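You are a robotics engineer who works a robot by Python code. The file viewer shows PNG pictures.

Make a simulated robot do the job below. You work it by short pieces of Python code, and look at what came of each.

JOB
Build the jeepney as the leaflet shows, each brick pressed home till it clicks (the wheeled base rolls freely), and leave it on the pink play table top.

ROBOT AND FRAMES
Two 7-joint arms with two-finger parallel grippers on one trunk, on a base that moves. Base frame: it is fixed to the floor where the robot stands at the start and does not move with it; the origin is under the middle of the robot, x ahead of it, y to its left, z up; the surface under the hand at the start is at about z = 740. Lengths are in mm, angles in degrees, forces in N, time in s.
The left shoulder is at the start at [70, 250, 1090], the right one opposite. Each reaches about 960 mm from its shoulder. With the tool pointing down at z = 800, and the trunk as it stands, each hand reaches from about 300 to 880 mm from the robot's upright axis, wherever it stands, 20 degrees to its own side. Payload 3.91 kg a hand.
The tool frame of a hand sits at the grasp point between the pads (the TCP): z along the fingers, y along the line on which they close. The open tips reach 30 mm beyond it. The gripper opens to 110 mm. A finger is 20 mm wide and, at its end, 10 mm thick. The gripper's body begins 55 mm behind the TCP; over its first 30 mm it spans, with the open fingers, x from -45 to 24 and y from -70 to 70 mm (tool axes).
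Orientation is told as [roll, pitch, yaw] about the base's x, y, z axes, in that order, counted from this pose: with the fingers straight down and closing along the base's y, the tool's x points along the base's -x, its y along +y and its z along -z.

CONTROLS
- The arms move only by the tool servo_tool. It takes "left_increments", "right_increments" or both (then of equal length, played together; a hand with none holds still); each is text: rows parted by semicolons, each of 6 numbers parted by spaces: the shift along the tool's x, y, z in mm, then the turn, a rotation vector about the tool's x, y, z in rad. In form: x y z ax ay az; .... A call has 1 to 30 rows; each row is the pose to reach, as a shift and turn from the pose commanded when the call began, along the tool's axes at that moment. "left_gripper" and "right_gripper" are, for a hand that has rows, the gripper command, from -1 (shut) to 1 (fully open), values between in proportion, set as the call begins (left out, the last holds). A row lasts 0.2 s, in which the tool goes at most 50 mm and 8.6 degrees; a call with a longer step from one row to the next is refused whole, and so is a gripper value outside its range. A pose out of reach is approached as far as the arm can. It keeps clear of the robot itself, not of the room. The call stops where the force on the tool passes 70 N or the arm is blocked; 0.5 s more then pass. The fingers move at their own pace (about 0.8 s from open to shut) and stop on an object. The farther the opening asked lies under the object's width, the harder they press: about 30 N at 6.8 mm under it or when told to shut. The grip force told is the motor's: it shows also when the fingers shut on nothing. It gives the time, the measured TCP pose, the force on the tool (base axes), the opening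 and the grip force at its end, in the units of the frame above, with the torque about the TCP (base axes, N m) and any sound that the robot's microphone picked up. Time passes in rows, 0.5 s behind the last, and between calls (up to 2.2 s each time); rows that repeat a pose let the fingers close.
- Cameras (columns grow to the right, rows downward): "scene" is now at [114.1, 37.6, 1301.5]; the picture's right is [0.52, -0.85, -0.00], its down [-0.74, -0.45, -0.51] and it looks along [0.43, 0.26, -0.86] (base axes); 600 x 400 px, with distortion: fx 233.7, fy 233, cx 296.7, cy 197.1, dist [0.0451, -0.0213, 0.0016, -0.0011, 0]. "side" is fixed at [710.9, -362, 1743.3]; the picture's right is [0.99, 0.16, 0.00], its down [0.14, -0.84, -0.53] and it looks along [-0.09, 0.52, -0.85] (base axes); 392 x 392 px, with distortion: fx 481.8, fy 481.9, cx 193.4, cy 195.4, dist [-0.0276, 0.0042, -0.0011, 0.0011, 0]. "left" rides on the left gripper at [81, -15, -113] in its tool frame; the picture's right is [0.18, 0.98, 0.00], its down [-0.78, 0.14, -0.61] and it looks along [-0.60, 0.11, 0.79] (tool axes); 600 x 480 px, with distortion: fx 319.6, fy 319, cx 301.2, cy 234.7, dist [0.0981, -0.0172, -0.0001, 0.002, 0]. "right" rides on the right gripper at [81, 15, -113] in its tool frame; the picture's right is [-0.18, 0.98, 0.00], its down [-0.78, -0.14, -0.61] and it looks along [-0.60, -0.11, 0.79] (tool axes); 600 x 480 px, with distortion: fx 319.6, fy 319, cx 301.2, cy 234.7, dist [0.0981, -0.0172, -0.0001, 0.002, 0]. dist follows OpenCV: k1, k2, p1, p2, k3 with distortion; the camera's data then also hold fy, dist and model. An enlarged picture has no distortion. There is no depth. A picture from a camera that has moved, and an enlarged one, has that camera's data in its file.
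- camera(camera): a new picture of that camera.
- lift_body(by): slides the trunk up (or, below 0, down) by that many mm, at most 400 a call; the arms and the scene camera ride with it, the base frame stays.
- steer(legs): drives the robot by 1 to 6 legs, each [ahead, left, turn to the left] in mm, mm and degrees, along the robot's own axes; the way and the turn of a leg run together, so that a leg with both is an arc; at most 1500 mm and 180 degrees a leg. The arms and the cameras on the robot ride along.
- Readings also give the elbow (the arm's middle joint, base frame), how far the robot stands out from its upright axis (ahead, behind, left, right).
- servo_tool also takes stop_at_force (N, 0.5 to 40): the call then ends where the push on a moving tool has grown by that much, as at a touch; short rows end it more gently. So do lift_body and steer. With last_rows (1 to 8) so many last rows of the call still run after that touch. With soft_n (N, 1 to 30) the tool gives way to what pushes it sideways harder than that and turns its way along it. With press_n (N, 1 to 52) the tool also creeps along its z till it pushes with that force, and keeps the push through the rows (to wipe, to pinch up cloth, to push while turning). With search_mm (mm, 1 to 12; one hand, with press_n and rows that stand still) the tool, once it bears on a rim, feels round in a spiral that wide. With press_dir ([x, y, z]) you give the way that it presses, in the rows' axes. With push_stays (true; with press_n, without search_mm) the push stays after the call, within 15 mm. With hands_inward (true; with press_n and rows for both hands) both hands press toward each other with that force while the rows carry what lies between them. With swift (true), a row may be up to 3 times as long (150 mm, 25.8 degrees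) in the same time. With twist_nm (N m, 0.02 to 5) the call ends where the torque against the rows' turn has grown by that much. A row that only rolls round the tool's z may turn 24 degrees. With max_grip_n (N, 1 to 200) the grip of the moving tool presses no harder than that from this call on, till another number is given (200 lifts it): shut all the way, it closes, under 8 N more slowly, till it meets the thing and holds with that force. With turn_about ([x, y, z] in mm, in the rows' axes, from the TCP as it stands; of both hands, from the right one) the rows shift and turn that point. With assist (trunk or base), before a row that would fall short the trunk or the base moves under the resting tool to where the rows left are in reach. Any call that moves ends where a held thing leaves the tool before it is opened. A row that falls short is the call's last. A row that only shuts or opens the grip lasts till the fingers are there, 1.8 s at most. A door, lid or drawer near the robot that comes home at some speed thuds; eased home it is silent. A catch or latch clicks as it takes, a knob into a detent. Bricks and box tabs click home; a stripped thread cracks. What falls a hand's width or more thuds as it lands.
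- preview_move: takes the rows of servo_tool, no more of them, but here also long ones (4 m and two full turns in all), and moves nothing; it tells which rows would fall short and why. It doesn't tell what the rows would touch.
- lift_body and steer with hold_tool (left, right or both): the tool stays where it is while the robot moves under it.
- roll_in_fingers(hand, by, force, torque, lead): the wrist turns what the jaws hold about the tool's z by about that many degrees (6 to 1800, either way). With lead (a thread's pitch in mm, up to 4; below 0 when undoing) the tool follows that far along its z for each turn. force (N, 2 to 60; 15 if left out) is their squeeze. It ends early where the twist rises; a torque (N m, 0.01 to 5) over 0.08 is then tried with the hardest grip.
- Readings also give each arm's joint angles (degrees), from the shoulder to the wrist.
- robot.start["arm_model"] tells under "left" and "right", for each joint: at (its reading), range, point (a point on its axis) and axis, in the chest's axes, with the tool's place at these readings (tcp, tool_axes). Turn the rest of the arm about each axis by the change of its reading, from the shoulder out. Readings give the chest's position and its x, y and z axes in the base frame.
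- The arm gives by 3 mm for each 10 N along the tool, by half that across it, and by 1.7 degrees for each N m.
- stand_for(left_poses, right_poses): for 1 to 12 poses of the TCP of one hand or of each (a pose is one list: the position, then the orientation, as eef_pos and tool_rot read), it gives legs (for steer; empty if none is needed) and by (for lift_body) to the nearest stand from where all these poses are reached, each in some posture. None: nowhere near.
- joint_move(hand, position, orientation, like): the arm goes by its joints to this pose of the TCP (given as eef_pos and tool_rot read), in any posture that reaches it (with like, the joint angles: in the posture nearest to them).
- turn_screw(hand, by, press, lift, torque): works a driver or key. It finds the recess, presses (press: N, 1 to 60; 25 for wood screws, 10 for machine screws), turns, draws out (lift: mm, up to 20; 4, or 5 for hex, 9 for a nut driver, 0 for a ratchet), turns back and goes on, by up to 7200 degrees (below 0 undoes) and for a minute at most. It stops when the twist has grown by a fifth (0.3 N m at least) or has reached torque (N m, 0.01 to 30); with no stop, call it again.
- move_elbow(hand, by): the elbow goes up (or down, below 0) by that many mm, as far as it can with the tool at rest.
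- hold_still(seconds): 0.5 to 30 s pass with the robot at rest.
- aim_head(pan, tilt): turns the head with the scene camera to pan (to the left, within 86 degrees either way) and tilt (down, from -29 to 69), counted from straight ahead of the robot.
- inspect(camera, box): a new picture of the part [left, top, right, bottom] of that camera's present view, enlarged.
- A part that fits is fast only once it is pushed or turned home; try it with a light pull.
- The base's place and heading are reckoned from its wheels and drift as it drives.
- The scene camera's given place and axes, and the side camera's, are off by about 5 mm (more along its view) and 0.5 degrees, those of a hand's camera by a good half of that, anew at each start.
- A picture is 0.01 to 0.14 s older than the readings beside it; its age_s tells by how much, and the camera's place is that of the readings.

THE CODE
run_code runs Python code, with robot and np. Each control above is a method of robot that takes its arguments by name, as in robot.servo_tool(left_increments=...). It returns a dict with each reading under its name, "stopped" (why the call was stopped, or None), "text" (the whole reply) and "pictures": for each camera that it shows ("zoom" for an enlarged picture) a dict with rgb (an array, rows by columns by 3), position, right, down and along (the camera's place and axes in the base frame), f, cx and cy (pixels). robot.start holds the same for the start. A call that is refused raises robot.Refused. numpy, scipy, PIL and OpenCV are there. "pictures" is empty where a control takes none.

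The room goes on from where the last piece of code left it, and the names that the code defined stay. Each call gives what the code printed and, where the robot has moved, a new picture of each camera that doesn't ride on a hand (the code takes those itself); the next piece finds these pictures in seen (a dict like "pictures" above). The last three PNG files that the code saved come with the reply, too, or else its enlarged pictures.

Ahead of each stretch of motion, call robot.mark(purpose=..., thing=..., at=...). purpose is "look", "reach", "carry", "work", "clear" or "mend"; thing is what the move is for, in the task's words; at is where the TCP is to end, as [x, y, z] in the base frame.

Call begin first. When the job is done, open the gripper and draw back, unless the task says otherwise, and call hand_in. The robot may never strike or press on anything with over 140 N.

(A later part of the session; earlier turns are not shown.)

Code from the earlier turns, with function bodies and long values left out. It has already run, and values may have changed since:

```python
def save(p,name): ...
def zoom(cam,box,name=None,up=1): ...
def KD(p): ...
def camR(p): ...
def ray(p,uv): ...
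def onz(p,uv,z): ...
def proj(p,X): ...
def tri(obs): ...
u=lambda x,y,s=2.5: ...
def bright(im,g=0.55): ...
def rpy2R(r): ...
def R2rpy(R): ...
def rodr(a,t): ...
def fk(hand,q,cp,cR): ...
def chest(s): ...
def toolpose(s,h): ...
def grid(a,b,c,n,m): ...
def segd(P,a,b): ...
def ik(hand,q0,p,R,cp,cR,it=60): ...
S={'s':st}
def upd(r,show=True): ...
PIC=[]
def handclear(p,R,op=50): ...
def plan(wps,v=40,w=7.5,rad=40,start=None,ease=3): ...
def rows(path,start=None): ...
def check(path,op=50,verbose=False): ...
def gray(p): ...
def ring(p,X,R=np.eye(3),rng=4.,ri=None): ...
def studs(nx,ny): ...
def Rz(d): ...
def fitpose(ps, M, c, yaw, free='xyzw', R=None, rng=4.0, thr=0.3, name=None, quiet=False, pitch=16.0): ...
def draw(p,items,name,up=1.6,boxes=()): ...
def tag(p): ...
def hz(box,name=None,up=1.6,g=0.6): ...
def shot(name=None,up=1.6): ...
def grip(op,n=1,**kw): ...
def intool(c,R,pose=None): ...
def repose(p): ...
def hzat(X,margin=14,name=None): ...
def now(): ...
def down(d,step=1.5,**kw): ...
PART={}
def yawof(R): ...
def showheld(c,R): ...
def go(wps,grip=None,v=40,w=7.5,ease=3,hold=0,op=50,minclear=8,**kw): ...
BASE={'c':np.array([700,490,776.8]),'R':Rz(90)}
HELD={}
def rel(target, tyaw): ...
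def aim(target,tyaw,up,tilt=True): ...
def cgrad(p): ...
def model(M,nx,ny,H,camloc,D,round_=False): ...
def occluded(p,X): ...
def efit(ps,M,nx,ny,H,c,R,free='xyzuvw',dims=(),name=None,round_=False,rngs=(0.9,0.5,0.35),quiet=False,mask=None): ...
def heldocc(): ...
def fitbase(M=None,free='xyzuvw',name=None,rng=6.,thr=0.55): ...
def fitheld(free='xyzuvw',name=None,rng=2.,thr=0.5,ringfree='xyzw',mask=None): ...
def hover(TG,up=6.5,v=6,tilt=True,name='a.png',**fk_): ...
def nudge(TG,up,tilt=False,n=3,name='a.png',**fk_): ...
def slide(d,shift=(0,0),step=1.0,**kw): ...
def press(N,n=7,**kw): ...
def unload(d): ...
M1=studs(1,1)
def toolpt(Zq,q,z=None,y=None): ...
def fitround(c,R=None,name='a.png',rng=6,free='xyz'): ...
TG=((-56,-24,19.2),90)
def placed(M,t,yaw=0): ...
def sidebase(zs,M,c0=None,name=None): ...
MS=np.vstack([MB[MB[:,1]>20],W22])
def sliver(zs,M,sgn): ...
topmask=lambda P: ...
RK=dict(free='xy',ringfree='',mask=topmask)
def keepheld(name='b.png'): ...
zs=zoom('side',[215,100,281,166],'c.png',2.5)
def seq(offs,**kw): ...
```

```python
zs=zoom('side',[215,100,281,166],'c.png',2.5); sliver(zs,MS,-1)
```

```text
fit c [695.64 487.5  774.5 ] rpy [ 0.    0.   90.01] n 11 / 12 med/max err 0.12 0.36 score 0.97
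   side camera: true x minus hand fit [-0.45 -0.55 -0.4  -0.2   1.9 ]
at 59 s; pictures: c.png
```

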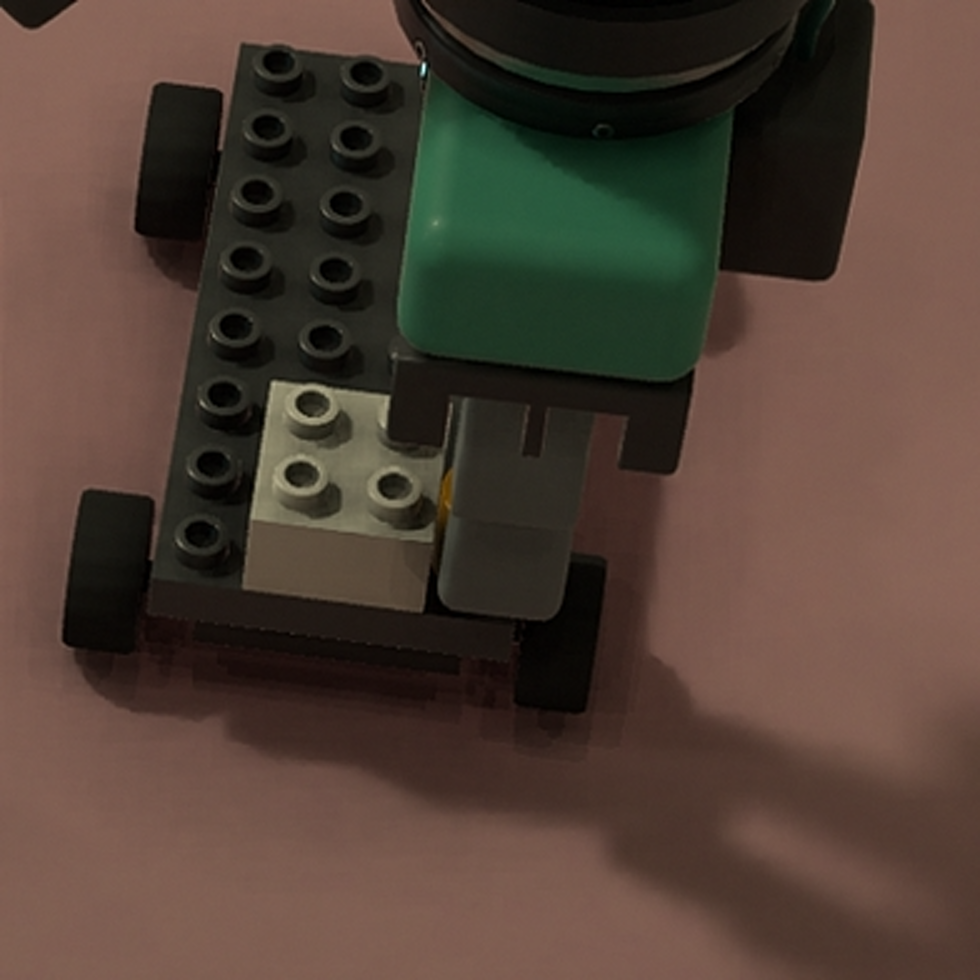

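```python
seq([(0.6,0,0),(0.6,-0.5,0),(0.5,-1.0,0),(0.5,-1.0,0)])
fitbase(rng=3); keepheld(); rel(*TG)
zs=zoom('side',[215,100,281,166],'c.png',2.5); sliver(zs,MS,-1)
```

```text
t 60.0 pos [727.5, 429.7, 814.6] rot [-0.3, 0.0, 0.6] F [0.3, -0.2, -0.6] M [-0.03, -0.01, 0.06] open 14.2 grip 30.2 
   q [24.2, 94.1, -84.7, 84.0, 108.1, -30.7, 30.5] elbow [547.0, 513.8, 1323.7] stopped None {"left joints allow a turn about the tool's z of": [200.0, -140.0]}
   moved [ 1.1  0.3 -0.4]
fit c [698.75 484.42 771.65] rpy [ 0.02 -0.03 90.07] n 27 / 27 med/max err 0.03 0.08 score 0.96
efit c [698.83 484.45 771.6 ] rpy [ 0.1  -0.04 90.1 ] n 1064 med 0.035 {}
   apparent in-hand shift [ 0.24  0.1  -0.  ]
   err top (along,across,up) [ 0.   -0.95  5.5 ] bottom [-0.1  -0.99  5.5 ] rot [-0.1   0.24  0.4 ]
fit c [695.63 487.5  774.5 ] rpy [ 0.    0.   90.01] n 11 / 12 med/max err 0.14 0.36 score 0.97
   side camera: true x minus hand fit [-0.4  -0.5  -0.35 -0.4  -0.55]
at 60 s; pictures: scene, side, b.png, c.png
```

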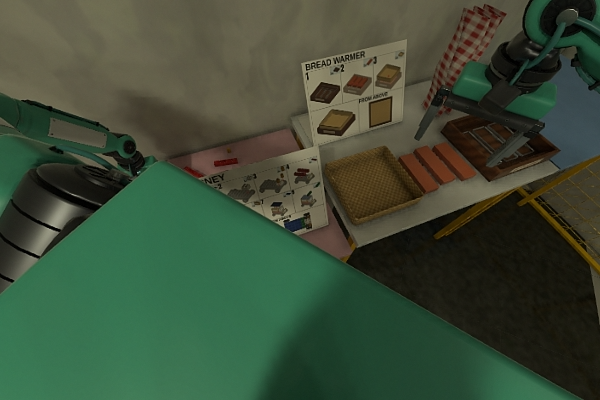

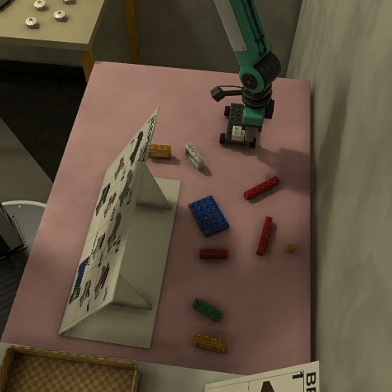

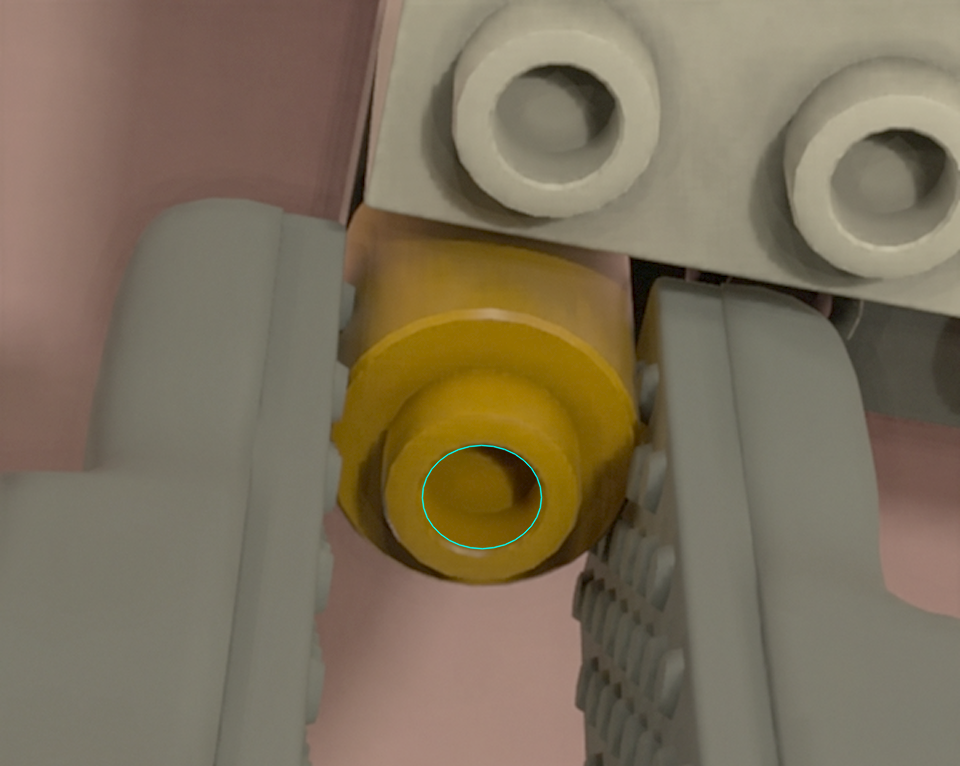

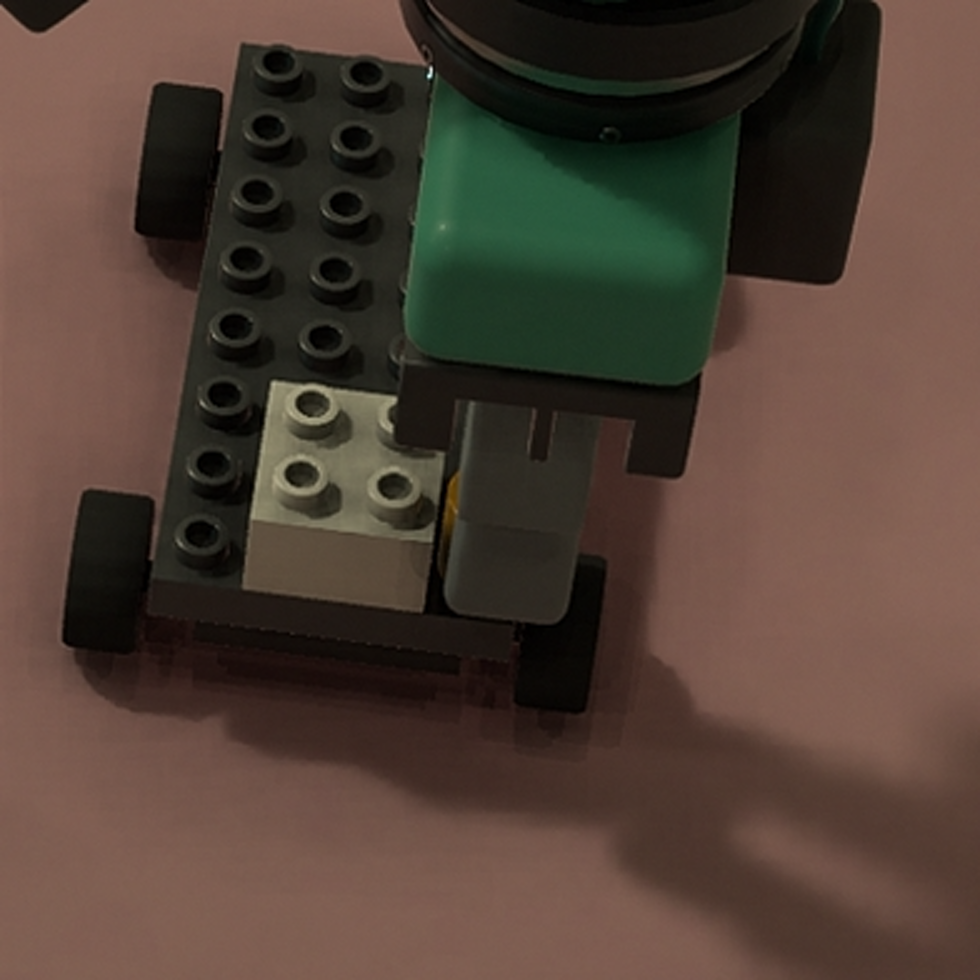

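```python
r=slide(6,(-0.3,0),step=0.7,stop_at_force=3)
fitbase(rng=3); keepheld(); rel(*TG)
zs=zoom('side',[215,100,281,166],'c.png',2.5); sliver(zs,MS,-1)
```

```text
t 62.0 pos [727.4, 429.2, 812.6] rot [-0.3, 0.1, 0.6] F [-1.5, 0.8, 1.5] M [0.0, 0.04, 0.01] open 14.2 grip 30.6 
   q [24.1, 93.8, -84.8, 83.6, 108.4, -30.6, 30.1] elbow [544.1, 514.9, 1319.1] stopped stopped in row 7 (left hand): the force on the tool changed by as much as was asked; the commanded pose now lies on the row's line, as far along as the tool got {"left joints allow a turn about the tool's z of": [200.0, -140.0], 'stopped in row 7 (left hand)': "the force on the tool changed by as much as was asked; the commanded pose now lies on the row's line, as far along as the tool got"}
   moved [-0.1 -0.5 -2. ] []
fit c [698.87 484.12 772.44] rpy [ 0.06 -0.06 90.37] n 27 / 27 med/max err 0.03 0.09 score 0.96
efit c [698.94 484.12 772.43] rpy [ 0.15 -0.02 90.37] n 1060 med 0.037 {}
   apparent in-hand shift [ 0.28  0.1  -0.  ]
   err top (along,across,up) [ 0.2  -0.24  2.68] bottom [ 0.11 -0.26  2.68] rot [-0.05  0.22  0.13]
fit c [695.81 487.77 774.5 ] rpy [ 0.    0.   90.27] n 11 / 12 med/max err 0.15 0.34 score 0.97
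   side camera: true x minus hand fit [ 0.05 -0.1   0.1  -0.05 -2.  ]
at 62 s; pictures: scene, side, b.png, c.png
```

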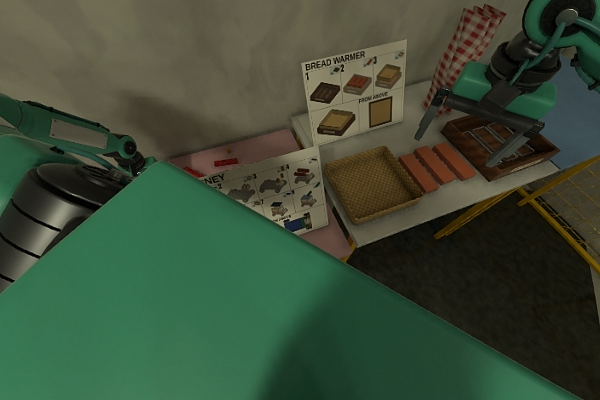

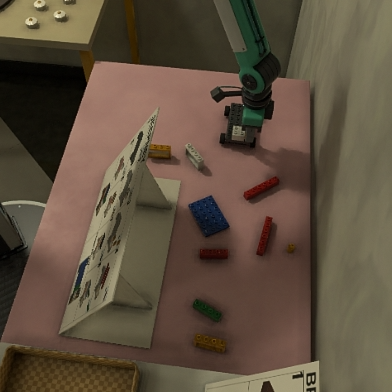

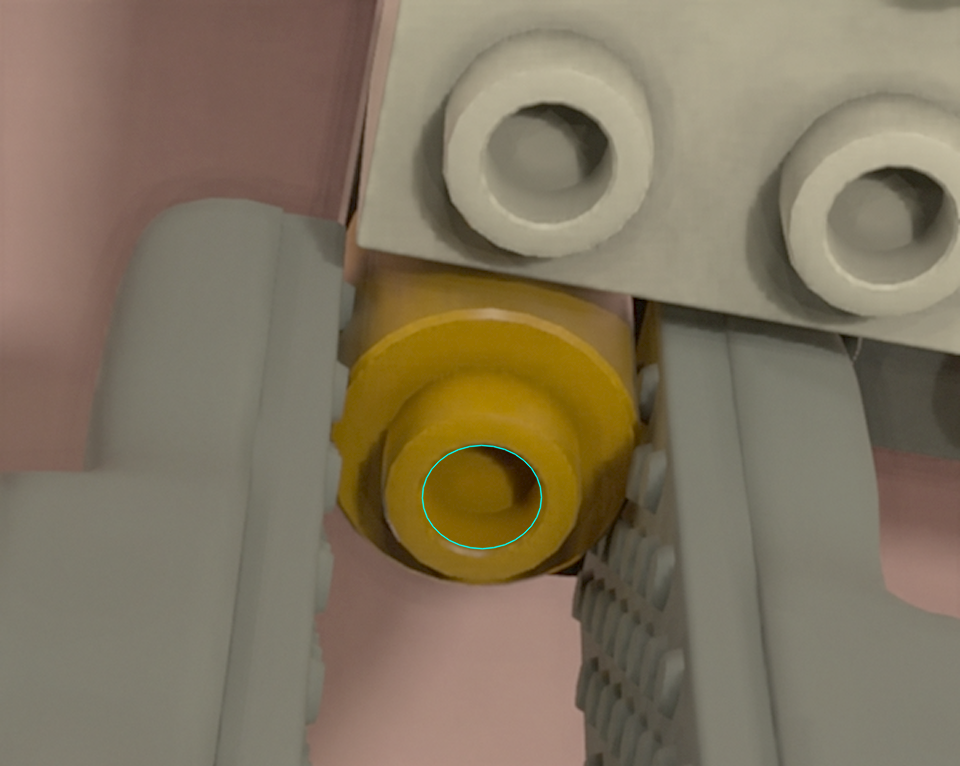

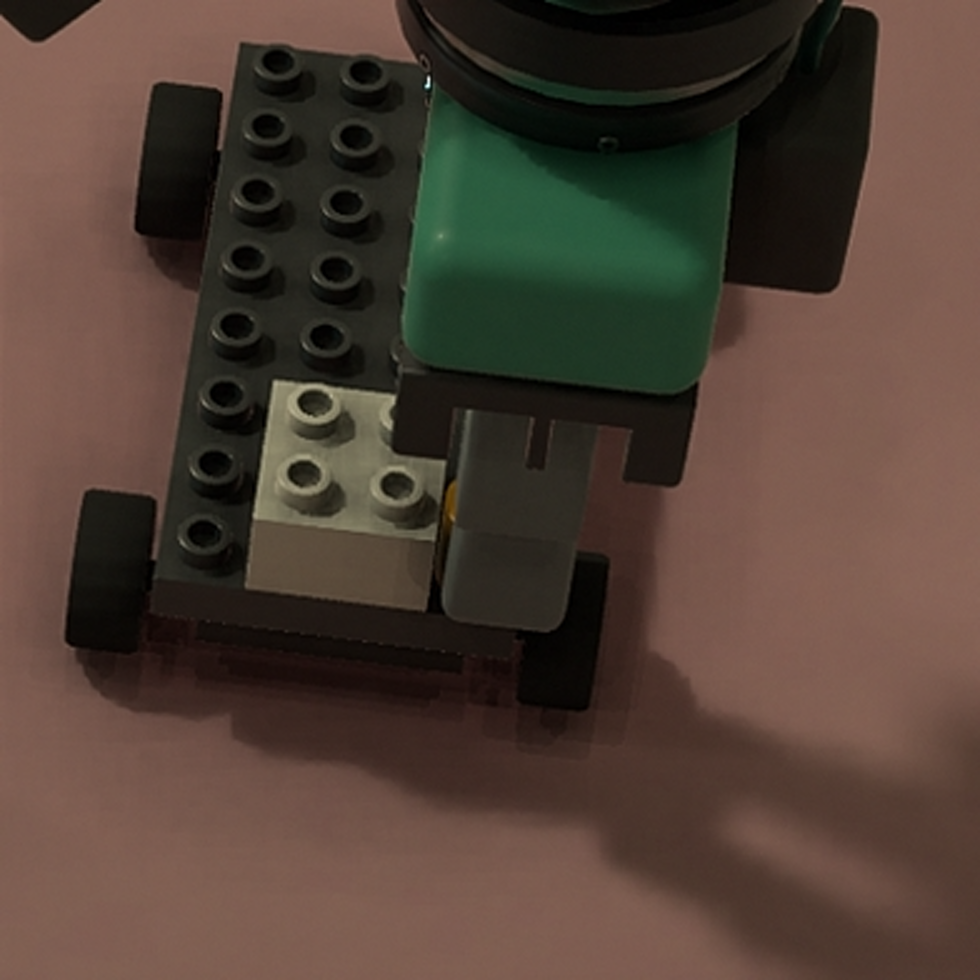

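```python
r=press(12,6)
fitbase(rng=3,name='a.png'); keepheld(); rel(*TG)
zs=zoom('side',[215,100,281,166],'c.png',2.5)
```

```text
t 63.5 pos [726.3, 429.4, 806.7] rot [0.0, 0.3, 0.7] F [-3.0, 0.5, 13.2] M [0.03, 0.11, 0.05] open 14.2 grip 30.1 
   q [23.9, 93.1, -84.8, 82.7, 108.6, -30.8, 29.9] elbow [548.7, 512.0, 1314.7] stopped None {'left_mean force': [-1.56, -0.02, 8.78], 'right_mean force': [0.23, -0.14, -0.02], "left joints allow a turn about the tool's z of": [200.0, -140.0], 'heard': 'click'}
   moved [-1.1  0.2 -5.9]
fit c [698.66 484.29 769.79] rpy [ 0.18 -0.36 90.46] n 27 / 27 med/max err 0.05 0.11 score 0.96
efit c [698.73 484.28 769.82] rpy [ 0.26 -0.32 90.46] n 1060 med 0.037 {}
   apparent in-hand shift [0.24 0.1  0.  ]
   err top (along,across,up) [ 0.17 -0.28 -0.26] bottom [ 0.08 -0.27 -0.26] rot [0.04 0.22 0.14]
at 64 s; pictures: scene, side, a.png, b.png, c.png
```

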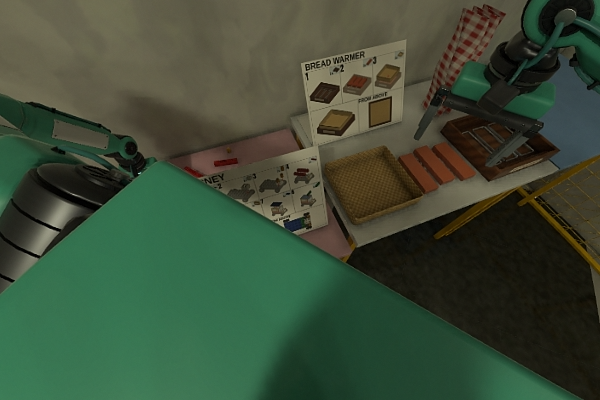

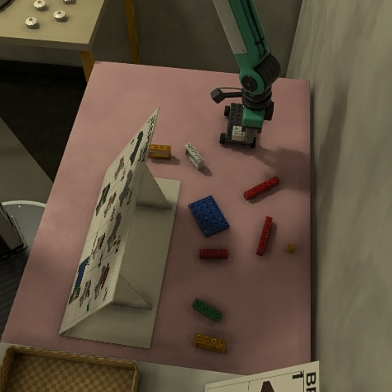

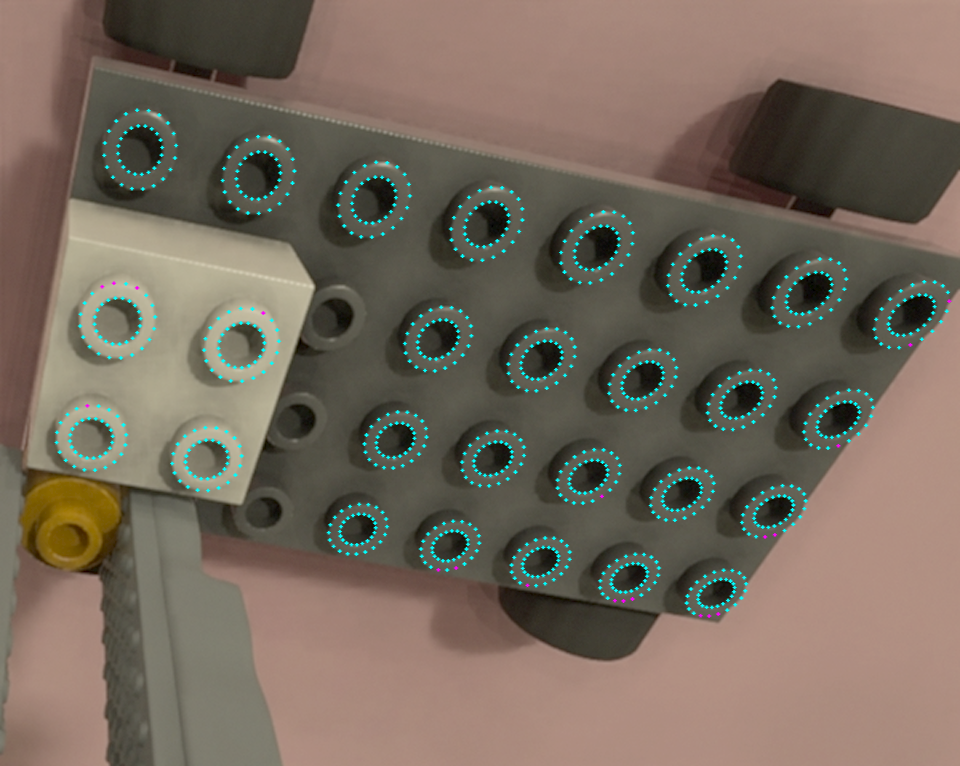

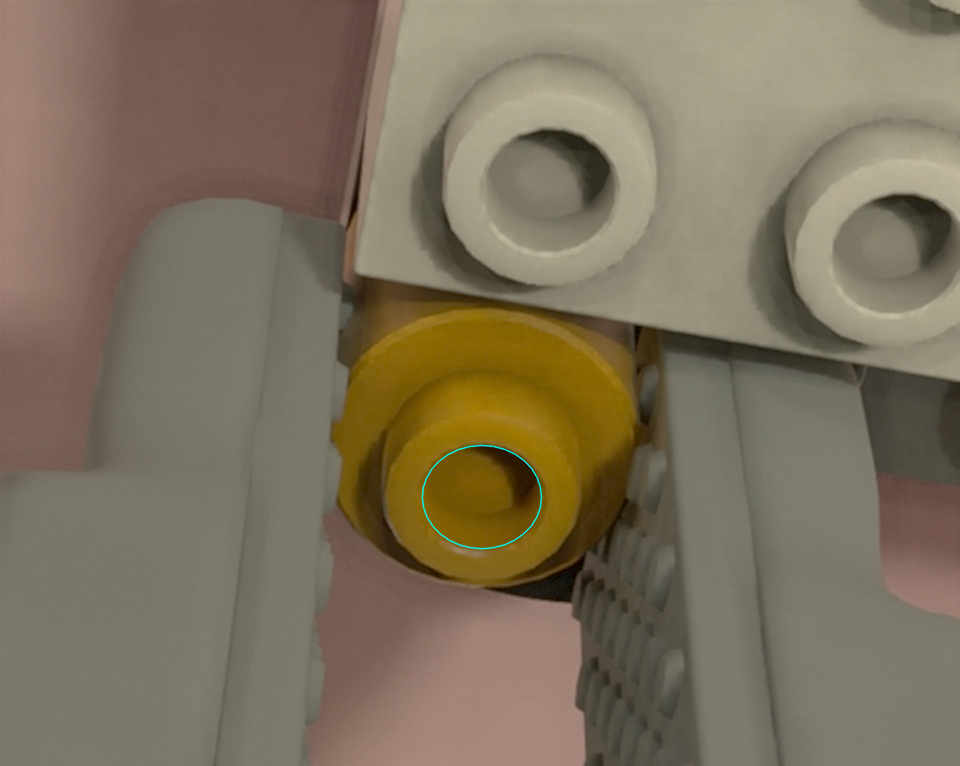

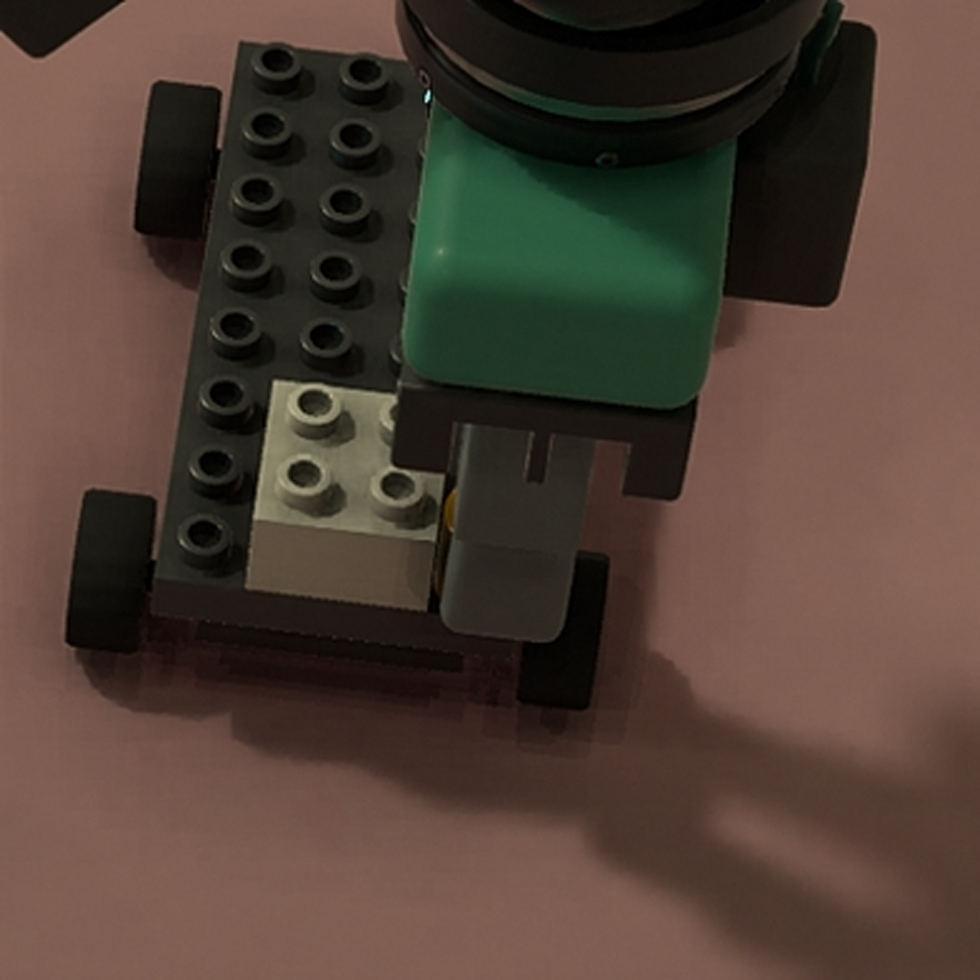

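```python
def resync():
    p,R=S['cmd']; d=toolpose(S['s'],'left')[0]-(p+np.array([-1.3,0.8,1.0])); S['cmd']=(p+d,R); BASE['c']=BASE['c']+d; print('   resync',d)
def release(op,thing):
    p,R=S['cmd']; robot.mark(purpose='clear',thing=thing,at=[float(p[0]),float(p[1]),float(p[2]+35)])
    F=S['s']['left_contact_force'][2]; d=max(0,0.46*F)
    upd(robot.servo_tool(left_increments=rows([(p+[0,0,d*0.6],R),(p+[0,0,d],R)],S['cmd'])))
    HELD['on']=False; grip(op,1); resync()
release(32,'round yellow 1x1 brick')
robot.mark(purpose='reach',thing='second round yellow 1x1 brick',at=[845,150,776])
p,R=S['cmd']
r=go([(p+[0.5,0,26],None)],v=7,op=32)
r=go([(p+[15,-25,42],None),((800,220,848),[0,-8,0]),((832,150,822),[0,-10,0])],v=26,op=32,minclear=10)
shot('b.png')
c,R=fitround(np.array([854.5,149.5,761.5]))
zs=zoom('side',[205,90,275,160],'c.png',2.5)
```

```text
t 64.5 pos [727.2, 430.2, 810.3] rot [-0.1, 0.2, 0.7] F [0.1, -0.6, -0.3] M [-0.08, -0.06, 0.01] open 14.2 grip 29.9 
   q [23.9, 93.7, -84.7, 83.4, 108.4, -30.6, 30.2] elbow [546.8, 509.6, 1317.9] stopped None {"left joints allow a turn about the tool's z of": [200.0, -140.0]}
t 65.1 pos [727.3, 430.1, 810.1] rot [-0.3, 0.2, 0.6] F [0.3, -0.4, -0.1] M [0.04, -0.02, 0.0] open 32.5 grip 0.1 
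   q [23.9, 93.6, -84.7, 83.3, 108.6, -30.7, 30.0] elbow [546.8, 509.6, 1317.9] stopped None {'left_mean force': [-0.02, -0.02, -0.24], 'right_mean force': [-0.18, -0.21, 0.27], "left joints allow a turn about the tool's z of": [200.0, -140.0]}
   resync [0.28 0.8  6.28]
rows 6 clear upper/fore/hand/wall [284. 172. 124.  95.] ikerr 0.0 q end [ 25.  96. -83.  85. 107. -33.  31.] elbow [ 542.  518. 1332.]
t 66.5 pos [726.6, 429.3, 836.7] rot [-0.2, 0.2, 0.6] F [0.1, 0.5, 0.3] M [-0.01, 0.0, 0.02] open 32.5 grip 0.0 
   q [24.3, 96.7, -83.5, 86.4, 107.8, -32.3, 31.0] elbow [541.7, 518.8, 1339.7] stopped None {"left joints allow a turn about the tool's z of": [200.0, -140.0]}
   meas-cmd [-2.5  0.   1.6]
rows 14 clear upper/fore/hand/wall [156. 126. 109.  18.] ikerr 0.0 q end [ 41.  68. -68.  72.  70. -56.  59.] elbow [ 592.  400. 1188.]
t 69.6 pos [830.3, 150.4, 822.1] rot [-0.2, -9.8, 0.2] F [-1.1, 0.1, 0.2] M [0.02, 0.03, 0.02] open 32.5 grip 0.1 
   q [40.6, 68.7, -68.5, 73.9, 70.8, -55.6, 59.8] elbow [590.5, 404.6, 1193.2] stopped None {"left joints allow a turn about the tool's z of": [230.0, -110.0]}
   meas-cmd [-1.7  0.4  0.1]
efit c [854.85 146.45 762.51] rpy [ 0.  0. 90.] n 95 med 0.048 {}
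at 70 s; pictures: scene, side, b.png, a.png, c.png
```

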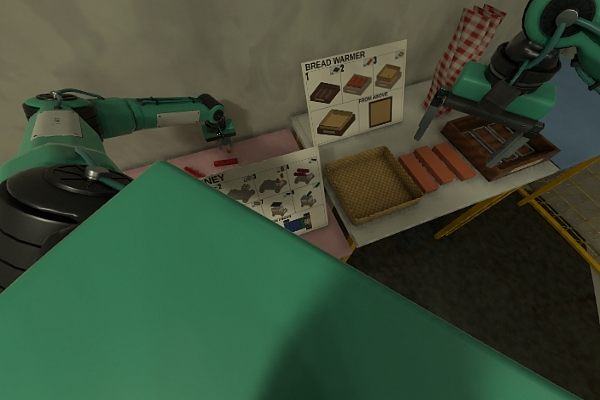

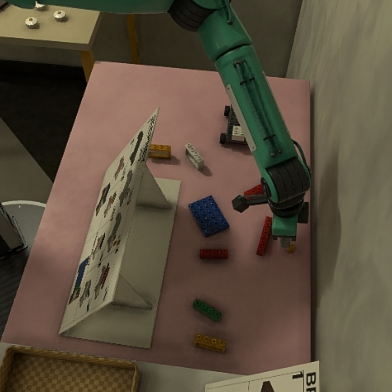

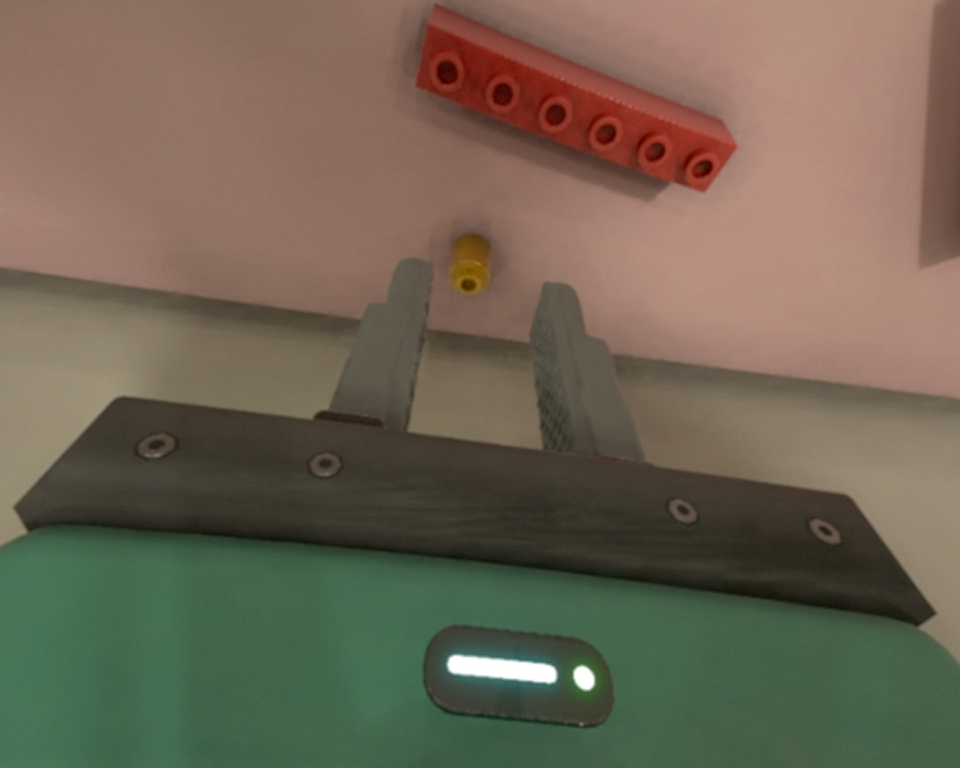

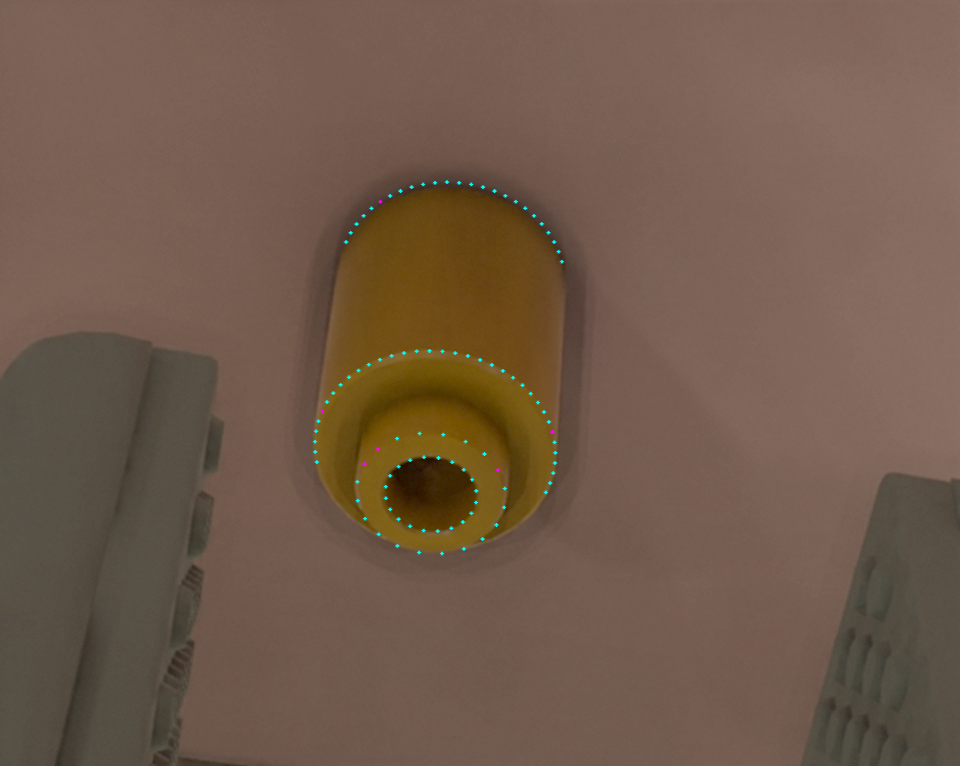

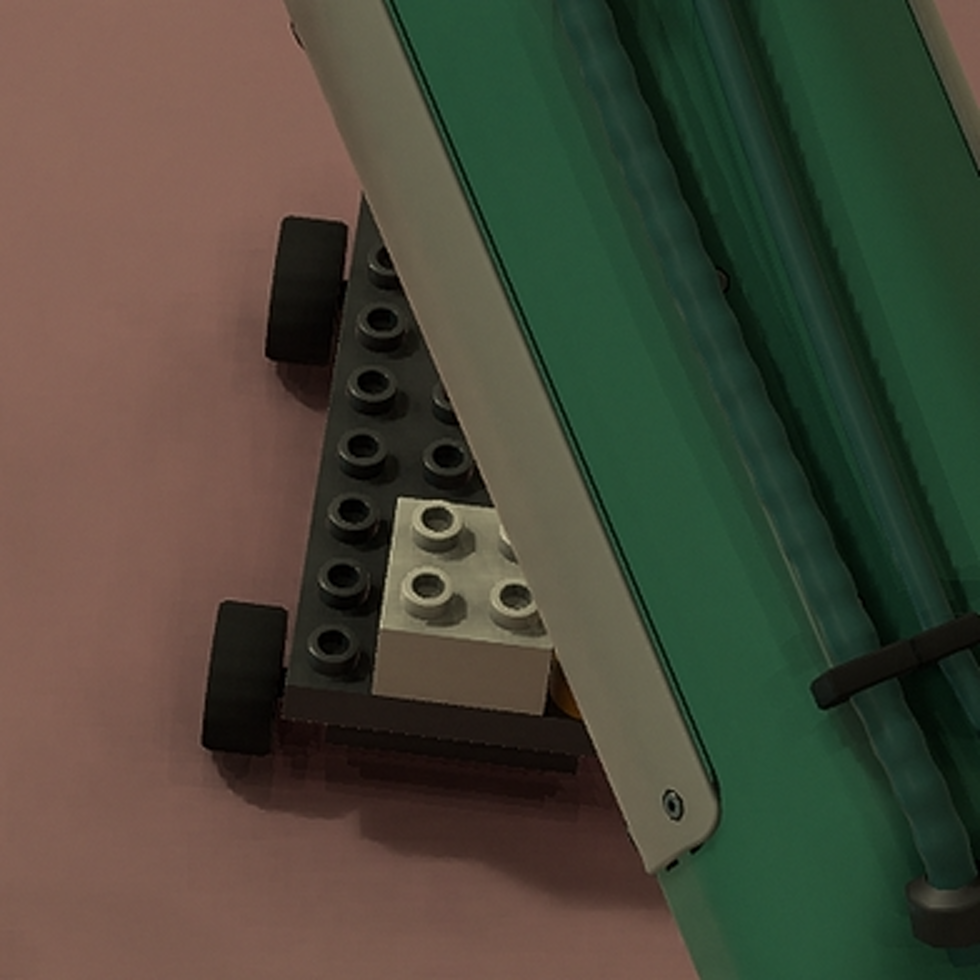

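```python
def fitpart(nm,H=19.2,name='a.png',c=None,yaw=None,rng=6,free='xyzw'):
    c0,y0,M=PART[nm]; c=c0+[3,-2,-1.3] if c is None else c; yaw=y0 if yaw is None else yaw
    n=(int(round(np.ptp(M[:,0])/16))+1,int(round(np.ptp(M[:,1])/16))+1); R=Rz(yaw)
    Z=hzat(c+np.vstack([M,M-[0,0,H+4]])@R.T,14); Z['op']=S['s']['left_opening']; vis=~occluded(Z,c+M@R.T)
    c,R,ob=fitpose(Z,M[vis],c,0,'xy',R=R,rng=rng,quiet=True,thr=0.5); c,R,ob=fitpose(Z,M[vis],c,0,free,R=R,rng=2.5,quiet=True,thr=0.5)
    c,R=efit(Z,M,*n,H,c,R,free,name=name); return c,R
cr,Rr=fitpart('redB',name='b.png'); REDB=(cr,yawof(Rr))
print('table edge',onz(PIC[-1],[u(300,315,1.6),u(700,365,1.6)],cr[2]-23.6))
c,R=fitround(np.array([c[0],c[1],cr[2]]),free='xy')
tz=cr[2]-23.6; T0=np.array([c[0]-9.2,c[1],tz+37.0]); print(T0)
r=go([(T0+[-4.5,0,25],None),(T0,None)],v=7,w=2,op=32,stop_at_force=4,minclear=2)
c,R=fitround(c,free='xyz'); h=showheld(c,R)
```

```text
efit c [792.85 168.98 762.12] rpy [ 0.    0.   81.85] n 553 med 0.061 {}
table edge [[907.28  74.09 738.52]
 [897.47 266.12 738.52]]
efit c [855.12 146.47 762.12] rpy [ 0.  0. 90.] n 93 med 0.055 {}
[845.92 146.47 775.52]
rows 9 clear upper/fore/hand/wall [120. 102. 167.   4.] ikerr 0.0 q end [ 40.  62. -69.  62.  71. -52.  54.] elbow [ 592.  370. 1158.]
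t 72.2 pos [843.7, 147.0, 775.9] rot [-0.2, -9.7, 0.2] F [-0.1, 0.6, 0.5] M [-0.01, -0.02, -0.05] open 32.5 grip 0.1 
   q [39.2, 62.6, -68.2, 63.7, 71.4, -52.3, 55.0] elbow [591.8, 374.1, 1160.7] stopped None {"left joints allow a turn about the tool's z of": [230.0, -120.0]}
   meas-cmd [-2.22  0.53  0.38]
efit c [856.08 146.72 760.89] rpy [ 0.  0. 90.] n 92 med 0.087 {}
   in tool [-7.56  0.27 16.12] [ 9.7   0.17 90.2 ]
at 72 s; pictures: scene, side, b.png, a.png
```

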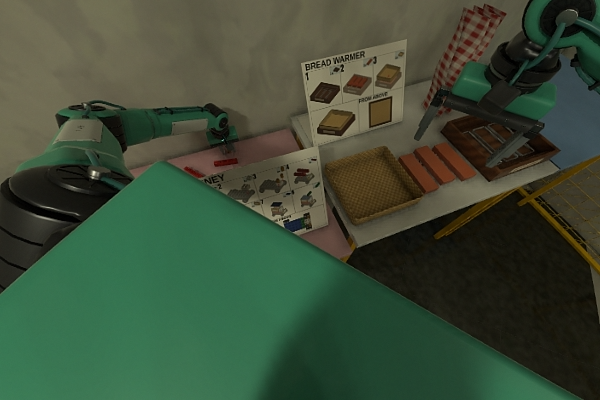

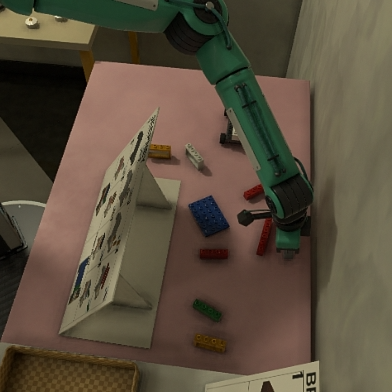

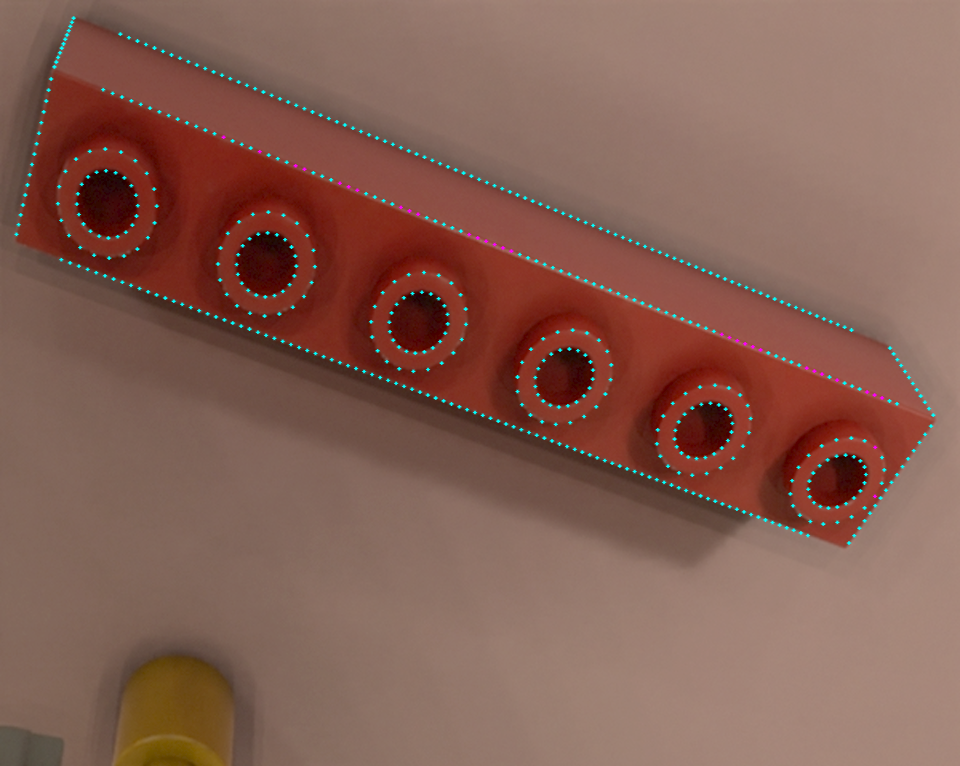

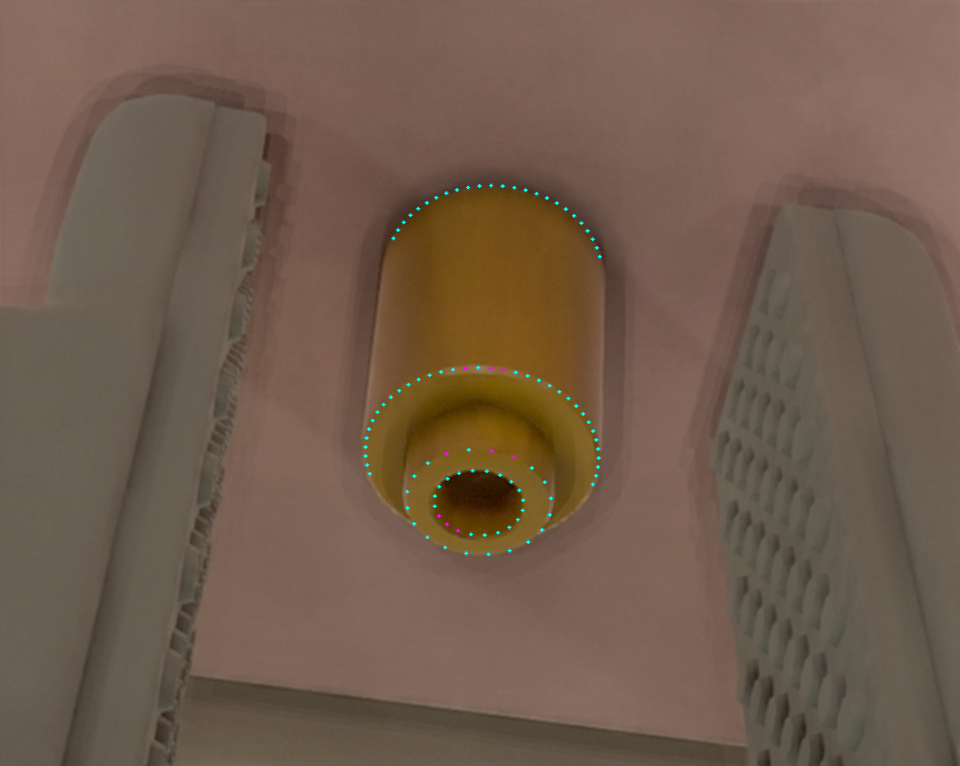

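```python
r=grip(0,2)
cr,Rr=fitpart('redB',name='b.png',c=cr,yaw=81.85,rng=3)
c,R=fitround(np.array([c[0]-1,c[1],cr[2]]),free='xy'); h=showheld(c,R)
assert r['left_opening']>12
HELD.update(on=True,h=h,M=M1,n=(1,1),H=19.2,round=True)
TG=((-56,24,19.2),90)
seat=BASE['c']+BASE['R']@np.array(TG[0]); off=S['cmd'][0]-c; print(seat,off)
robot.mark(purpose='carry',thing='second round yellow 1x1 brick',at=(seat+off).round(0).tolist())
p,R_=S['cmd']
r=go([(p+[-9,0,22],None),(p+[-40,20,62],None),((690,380,848),None),(seat+off+[-2,0,30],[0,-10,0.3])],v=24,op=16,minclear=2)
shot('c.png')
```

```text
t 73.0 pos [844.0, 146.6, 776.3] rot [0.3, -9.7, 0.2] F [0.6, -0.8, 0.5] M [-0.02, 0.02, 0.02] open 14.3 grip 30.2 
   q [39.5, 62.5, -68.4, 63.6, 70.9, -52.8, 55.3] elbow [588.7, 373.3, 1159.9] stopped None {'left_mean force': [0.29, -0.05, -0.05], 'right_mean force': [0.01, 0.18, -0.03], "left joints allow a turn about the tool's z of": [230.0, -120.0]}
efit c [791.98 169.21 762.2 ] rpy [ 0.    0.   81.98] n 484 med 0.046 {}
efit c [854.65 146.79 762.2 ] rpy [ 0.  0. 90.] n 72 med 0.089 {}
   in tool [-6.36  0.22 14.59] [ 9.7  -0.33 90.2 ]
[675.55 428.78 795.11] [-8.73 -0.32 13.31]
rows 18 clear upper/fore/hand/wall [123.  98.  47.   6.] ikerr 0.0 q end [ 20. 102. -88. 102.  62. -18.  78.] elbow [ 531.  525. 1369.]
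t 77.0 pos [662.9, 428.0, 838.8] rot [0.3, -9.7, 0.2] F [-0.8, 0.1, 0.2] M [0.0, -0.01, -0.01] open 14.3 grip 30.0 
   q [19.5, 102.2, -87.8, 102.9, 61.4, -17.5, 78.1] elbow [528.6, 526.5, 1373.6] stopped None {"left joints allow a turn about the tool's z of": [360.0, -100.0]}
   meas-cmd [-1.92 -0.46  0.38]
at 77 s; pictures: scene, side, b.png, a.png, c.png
```

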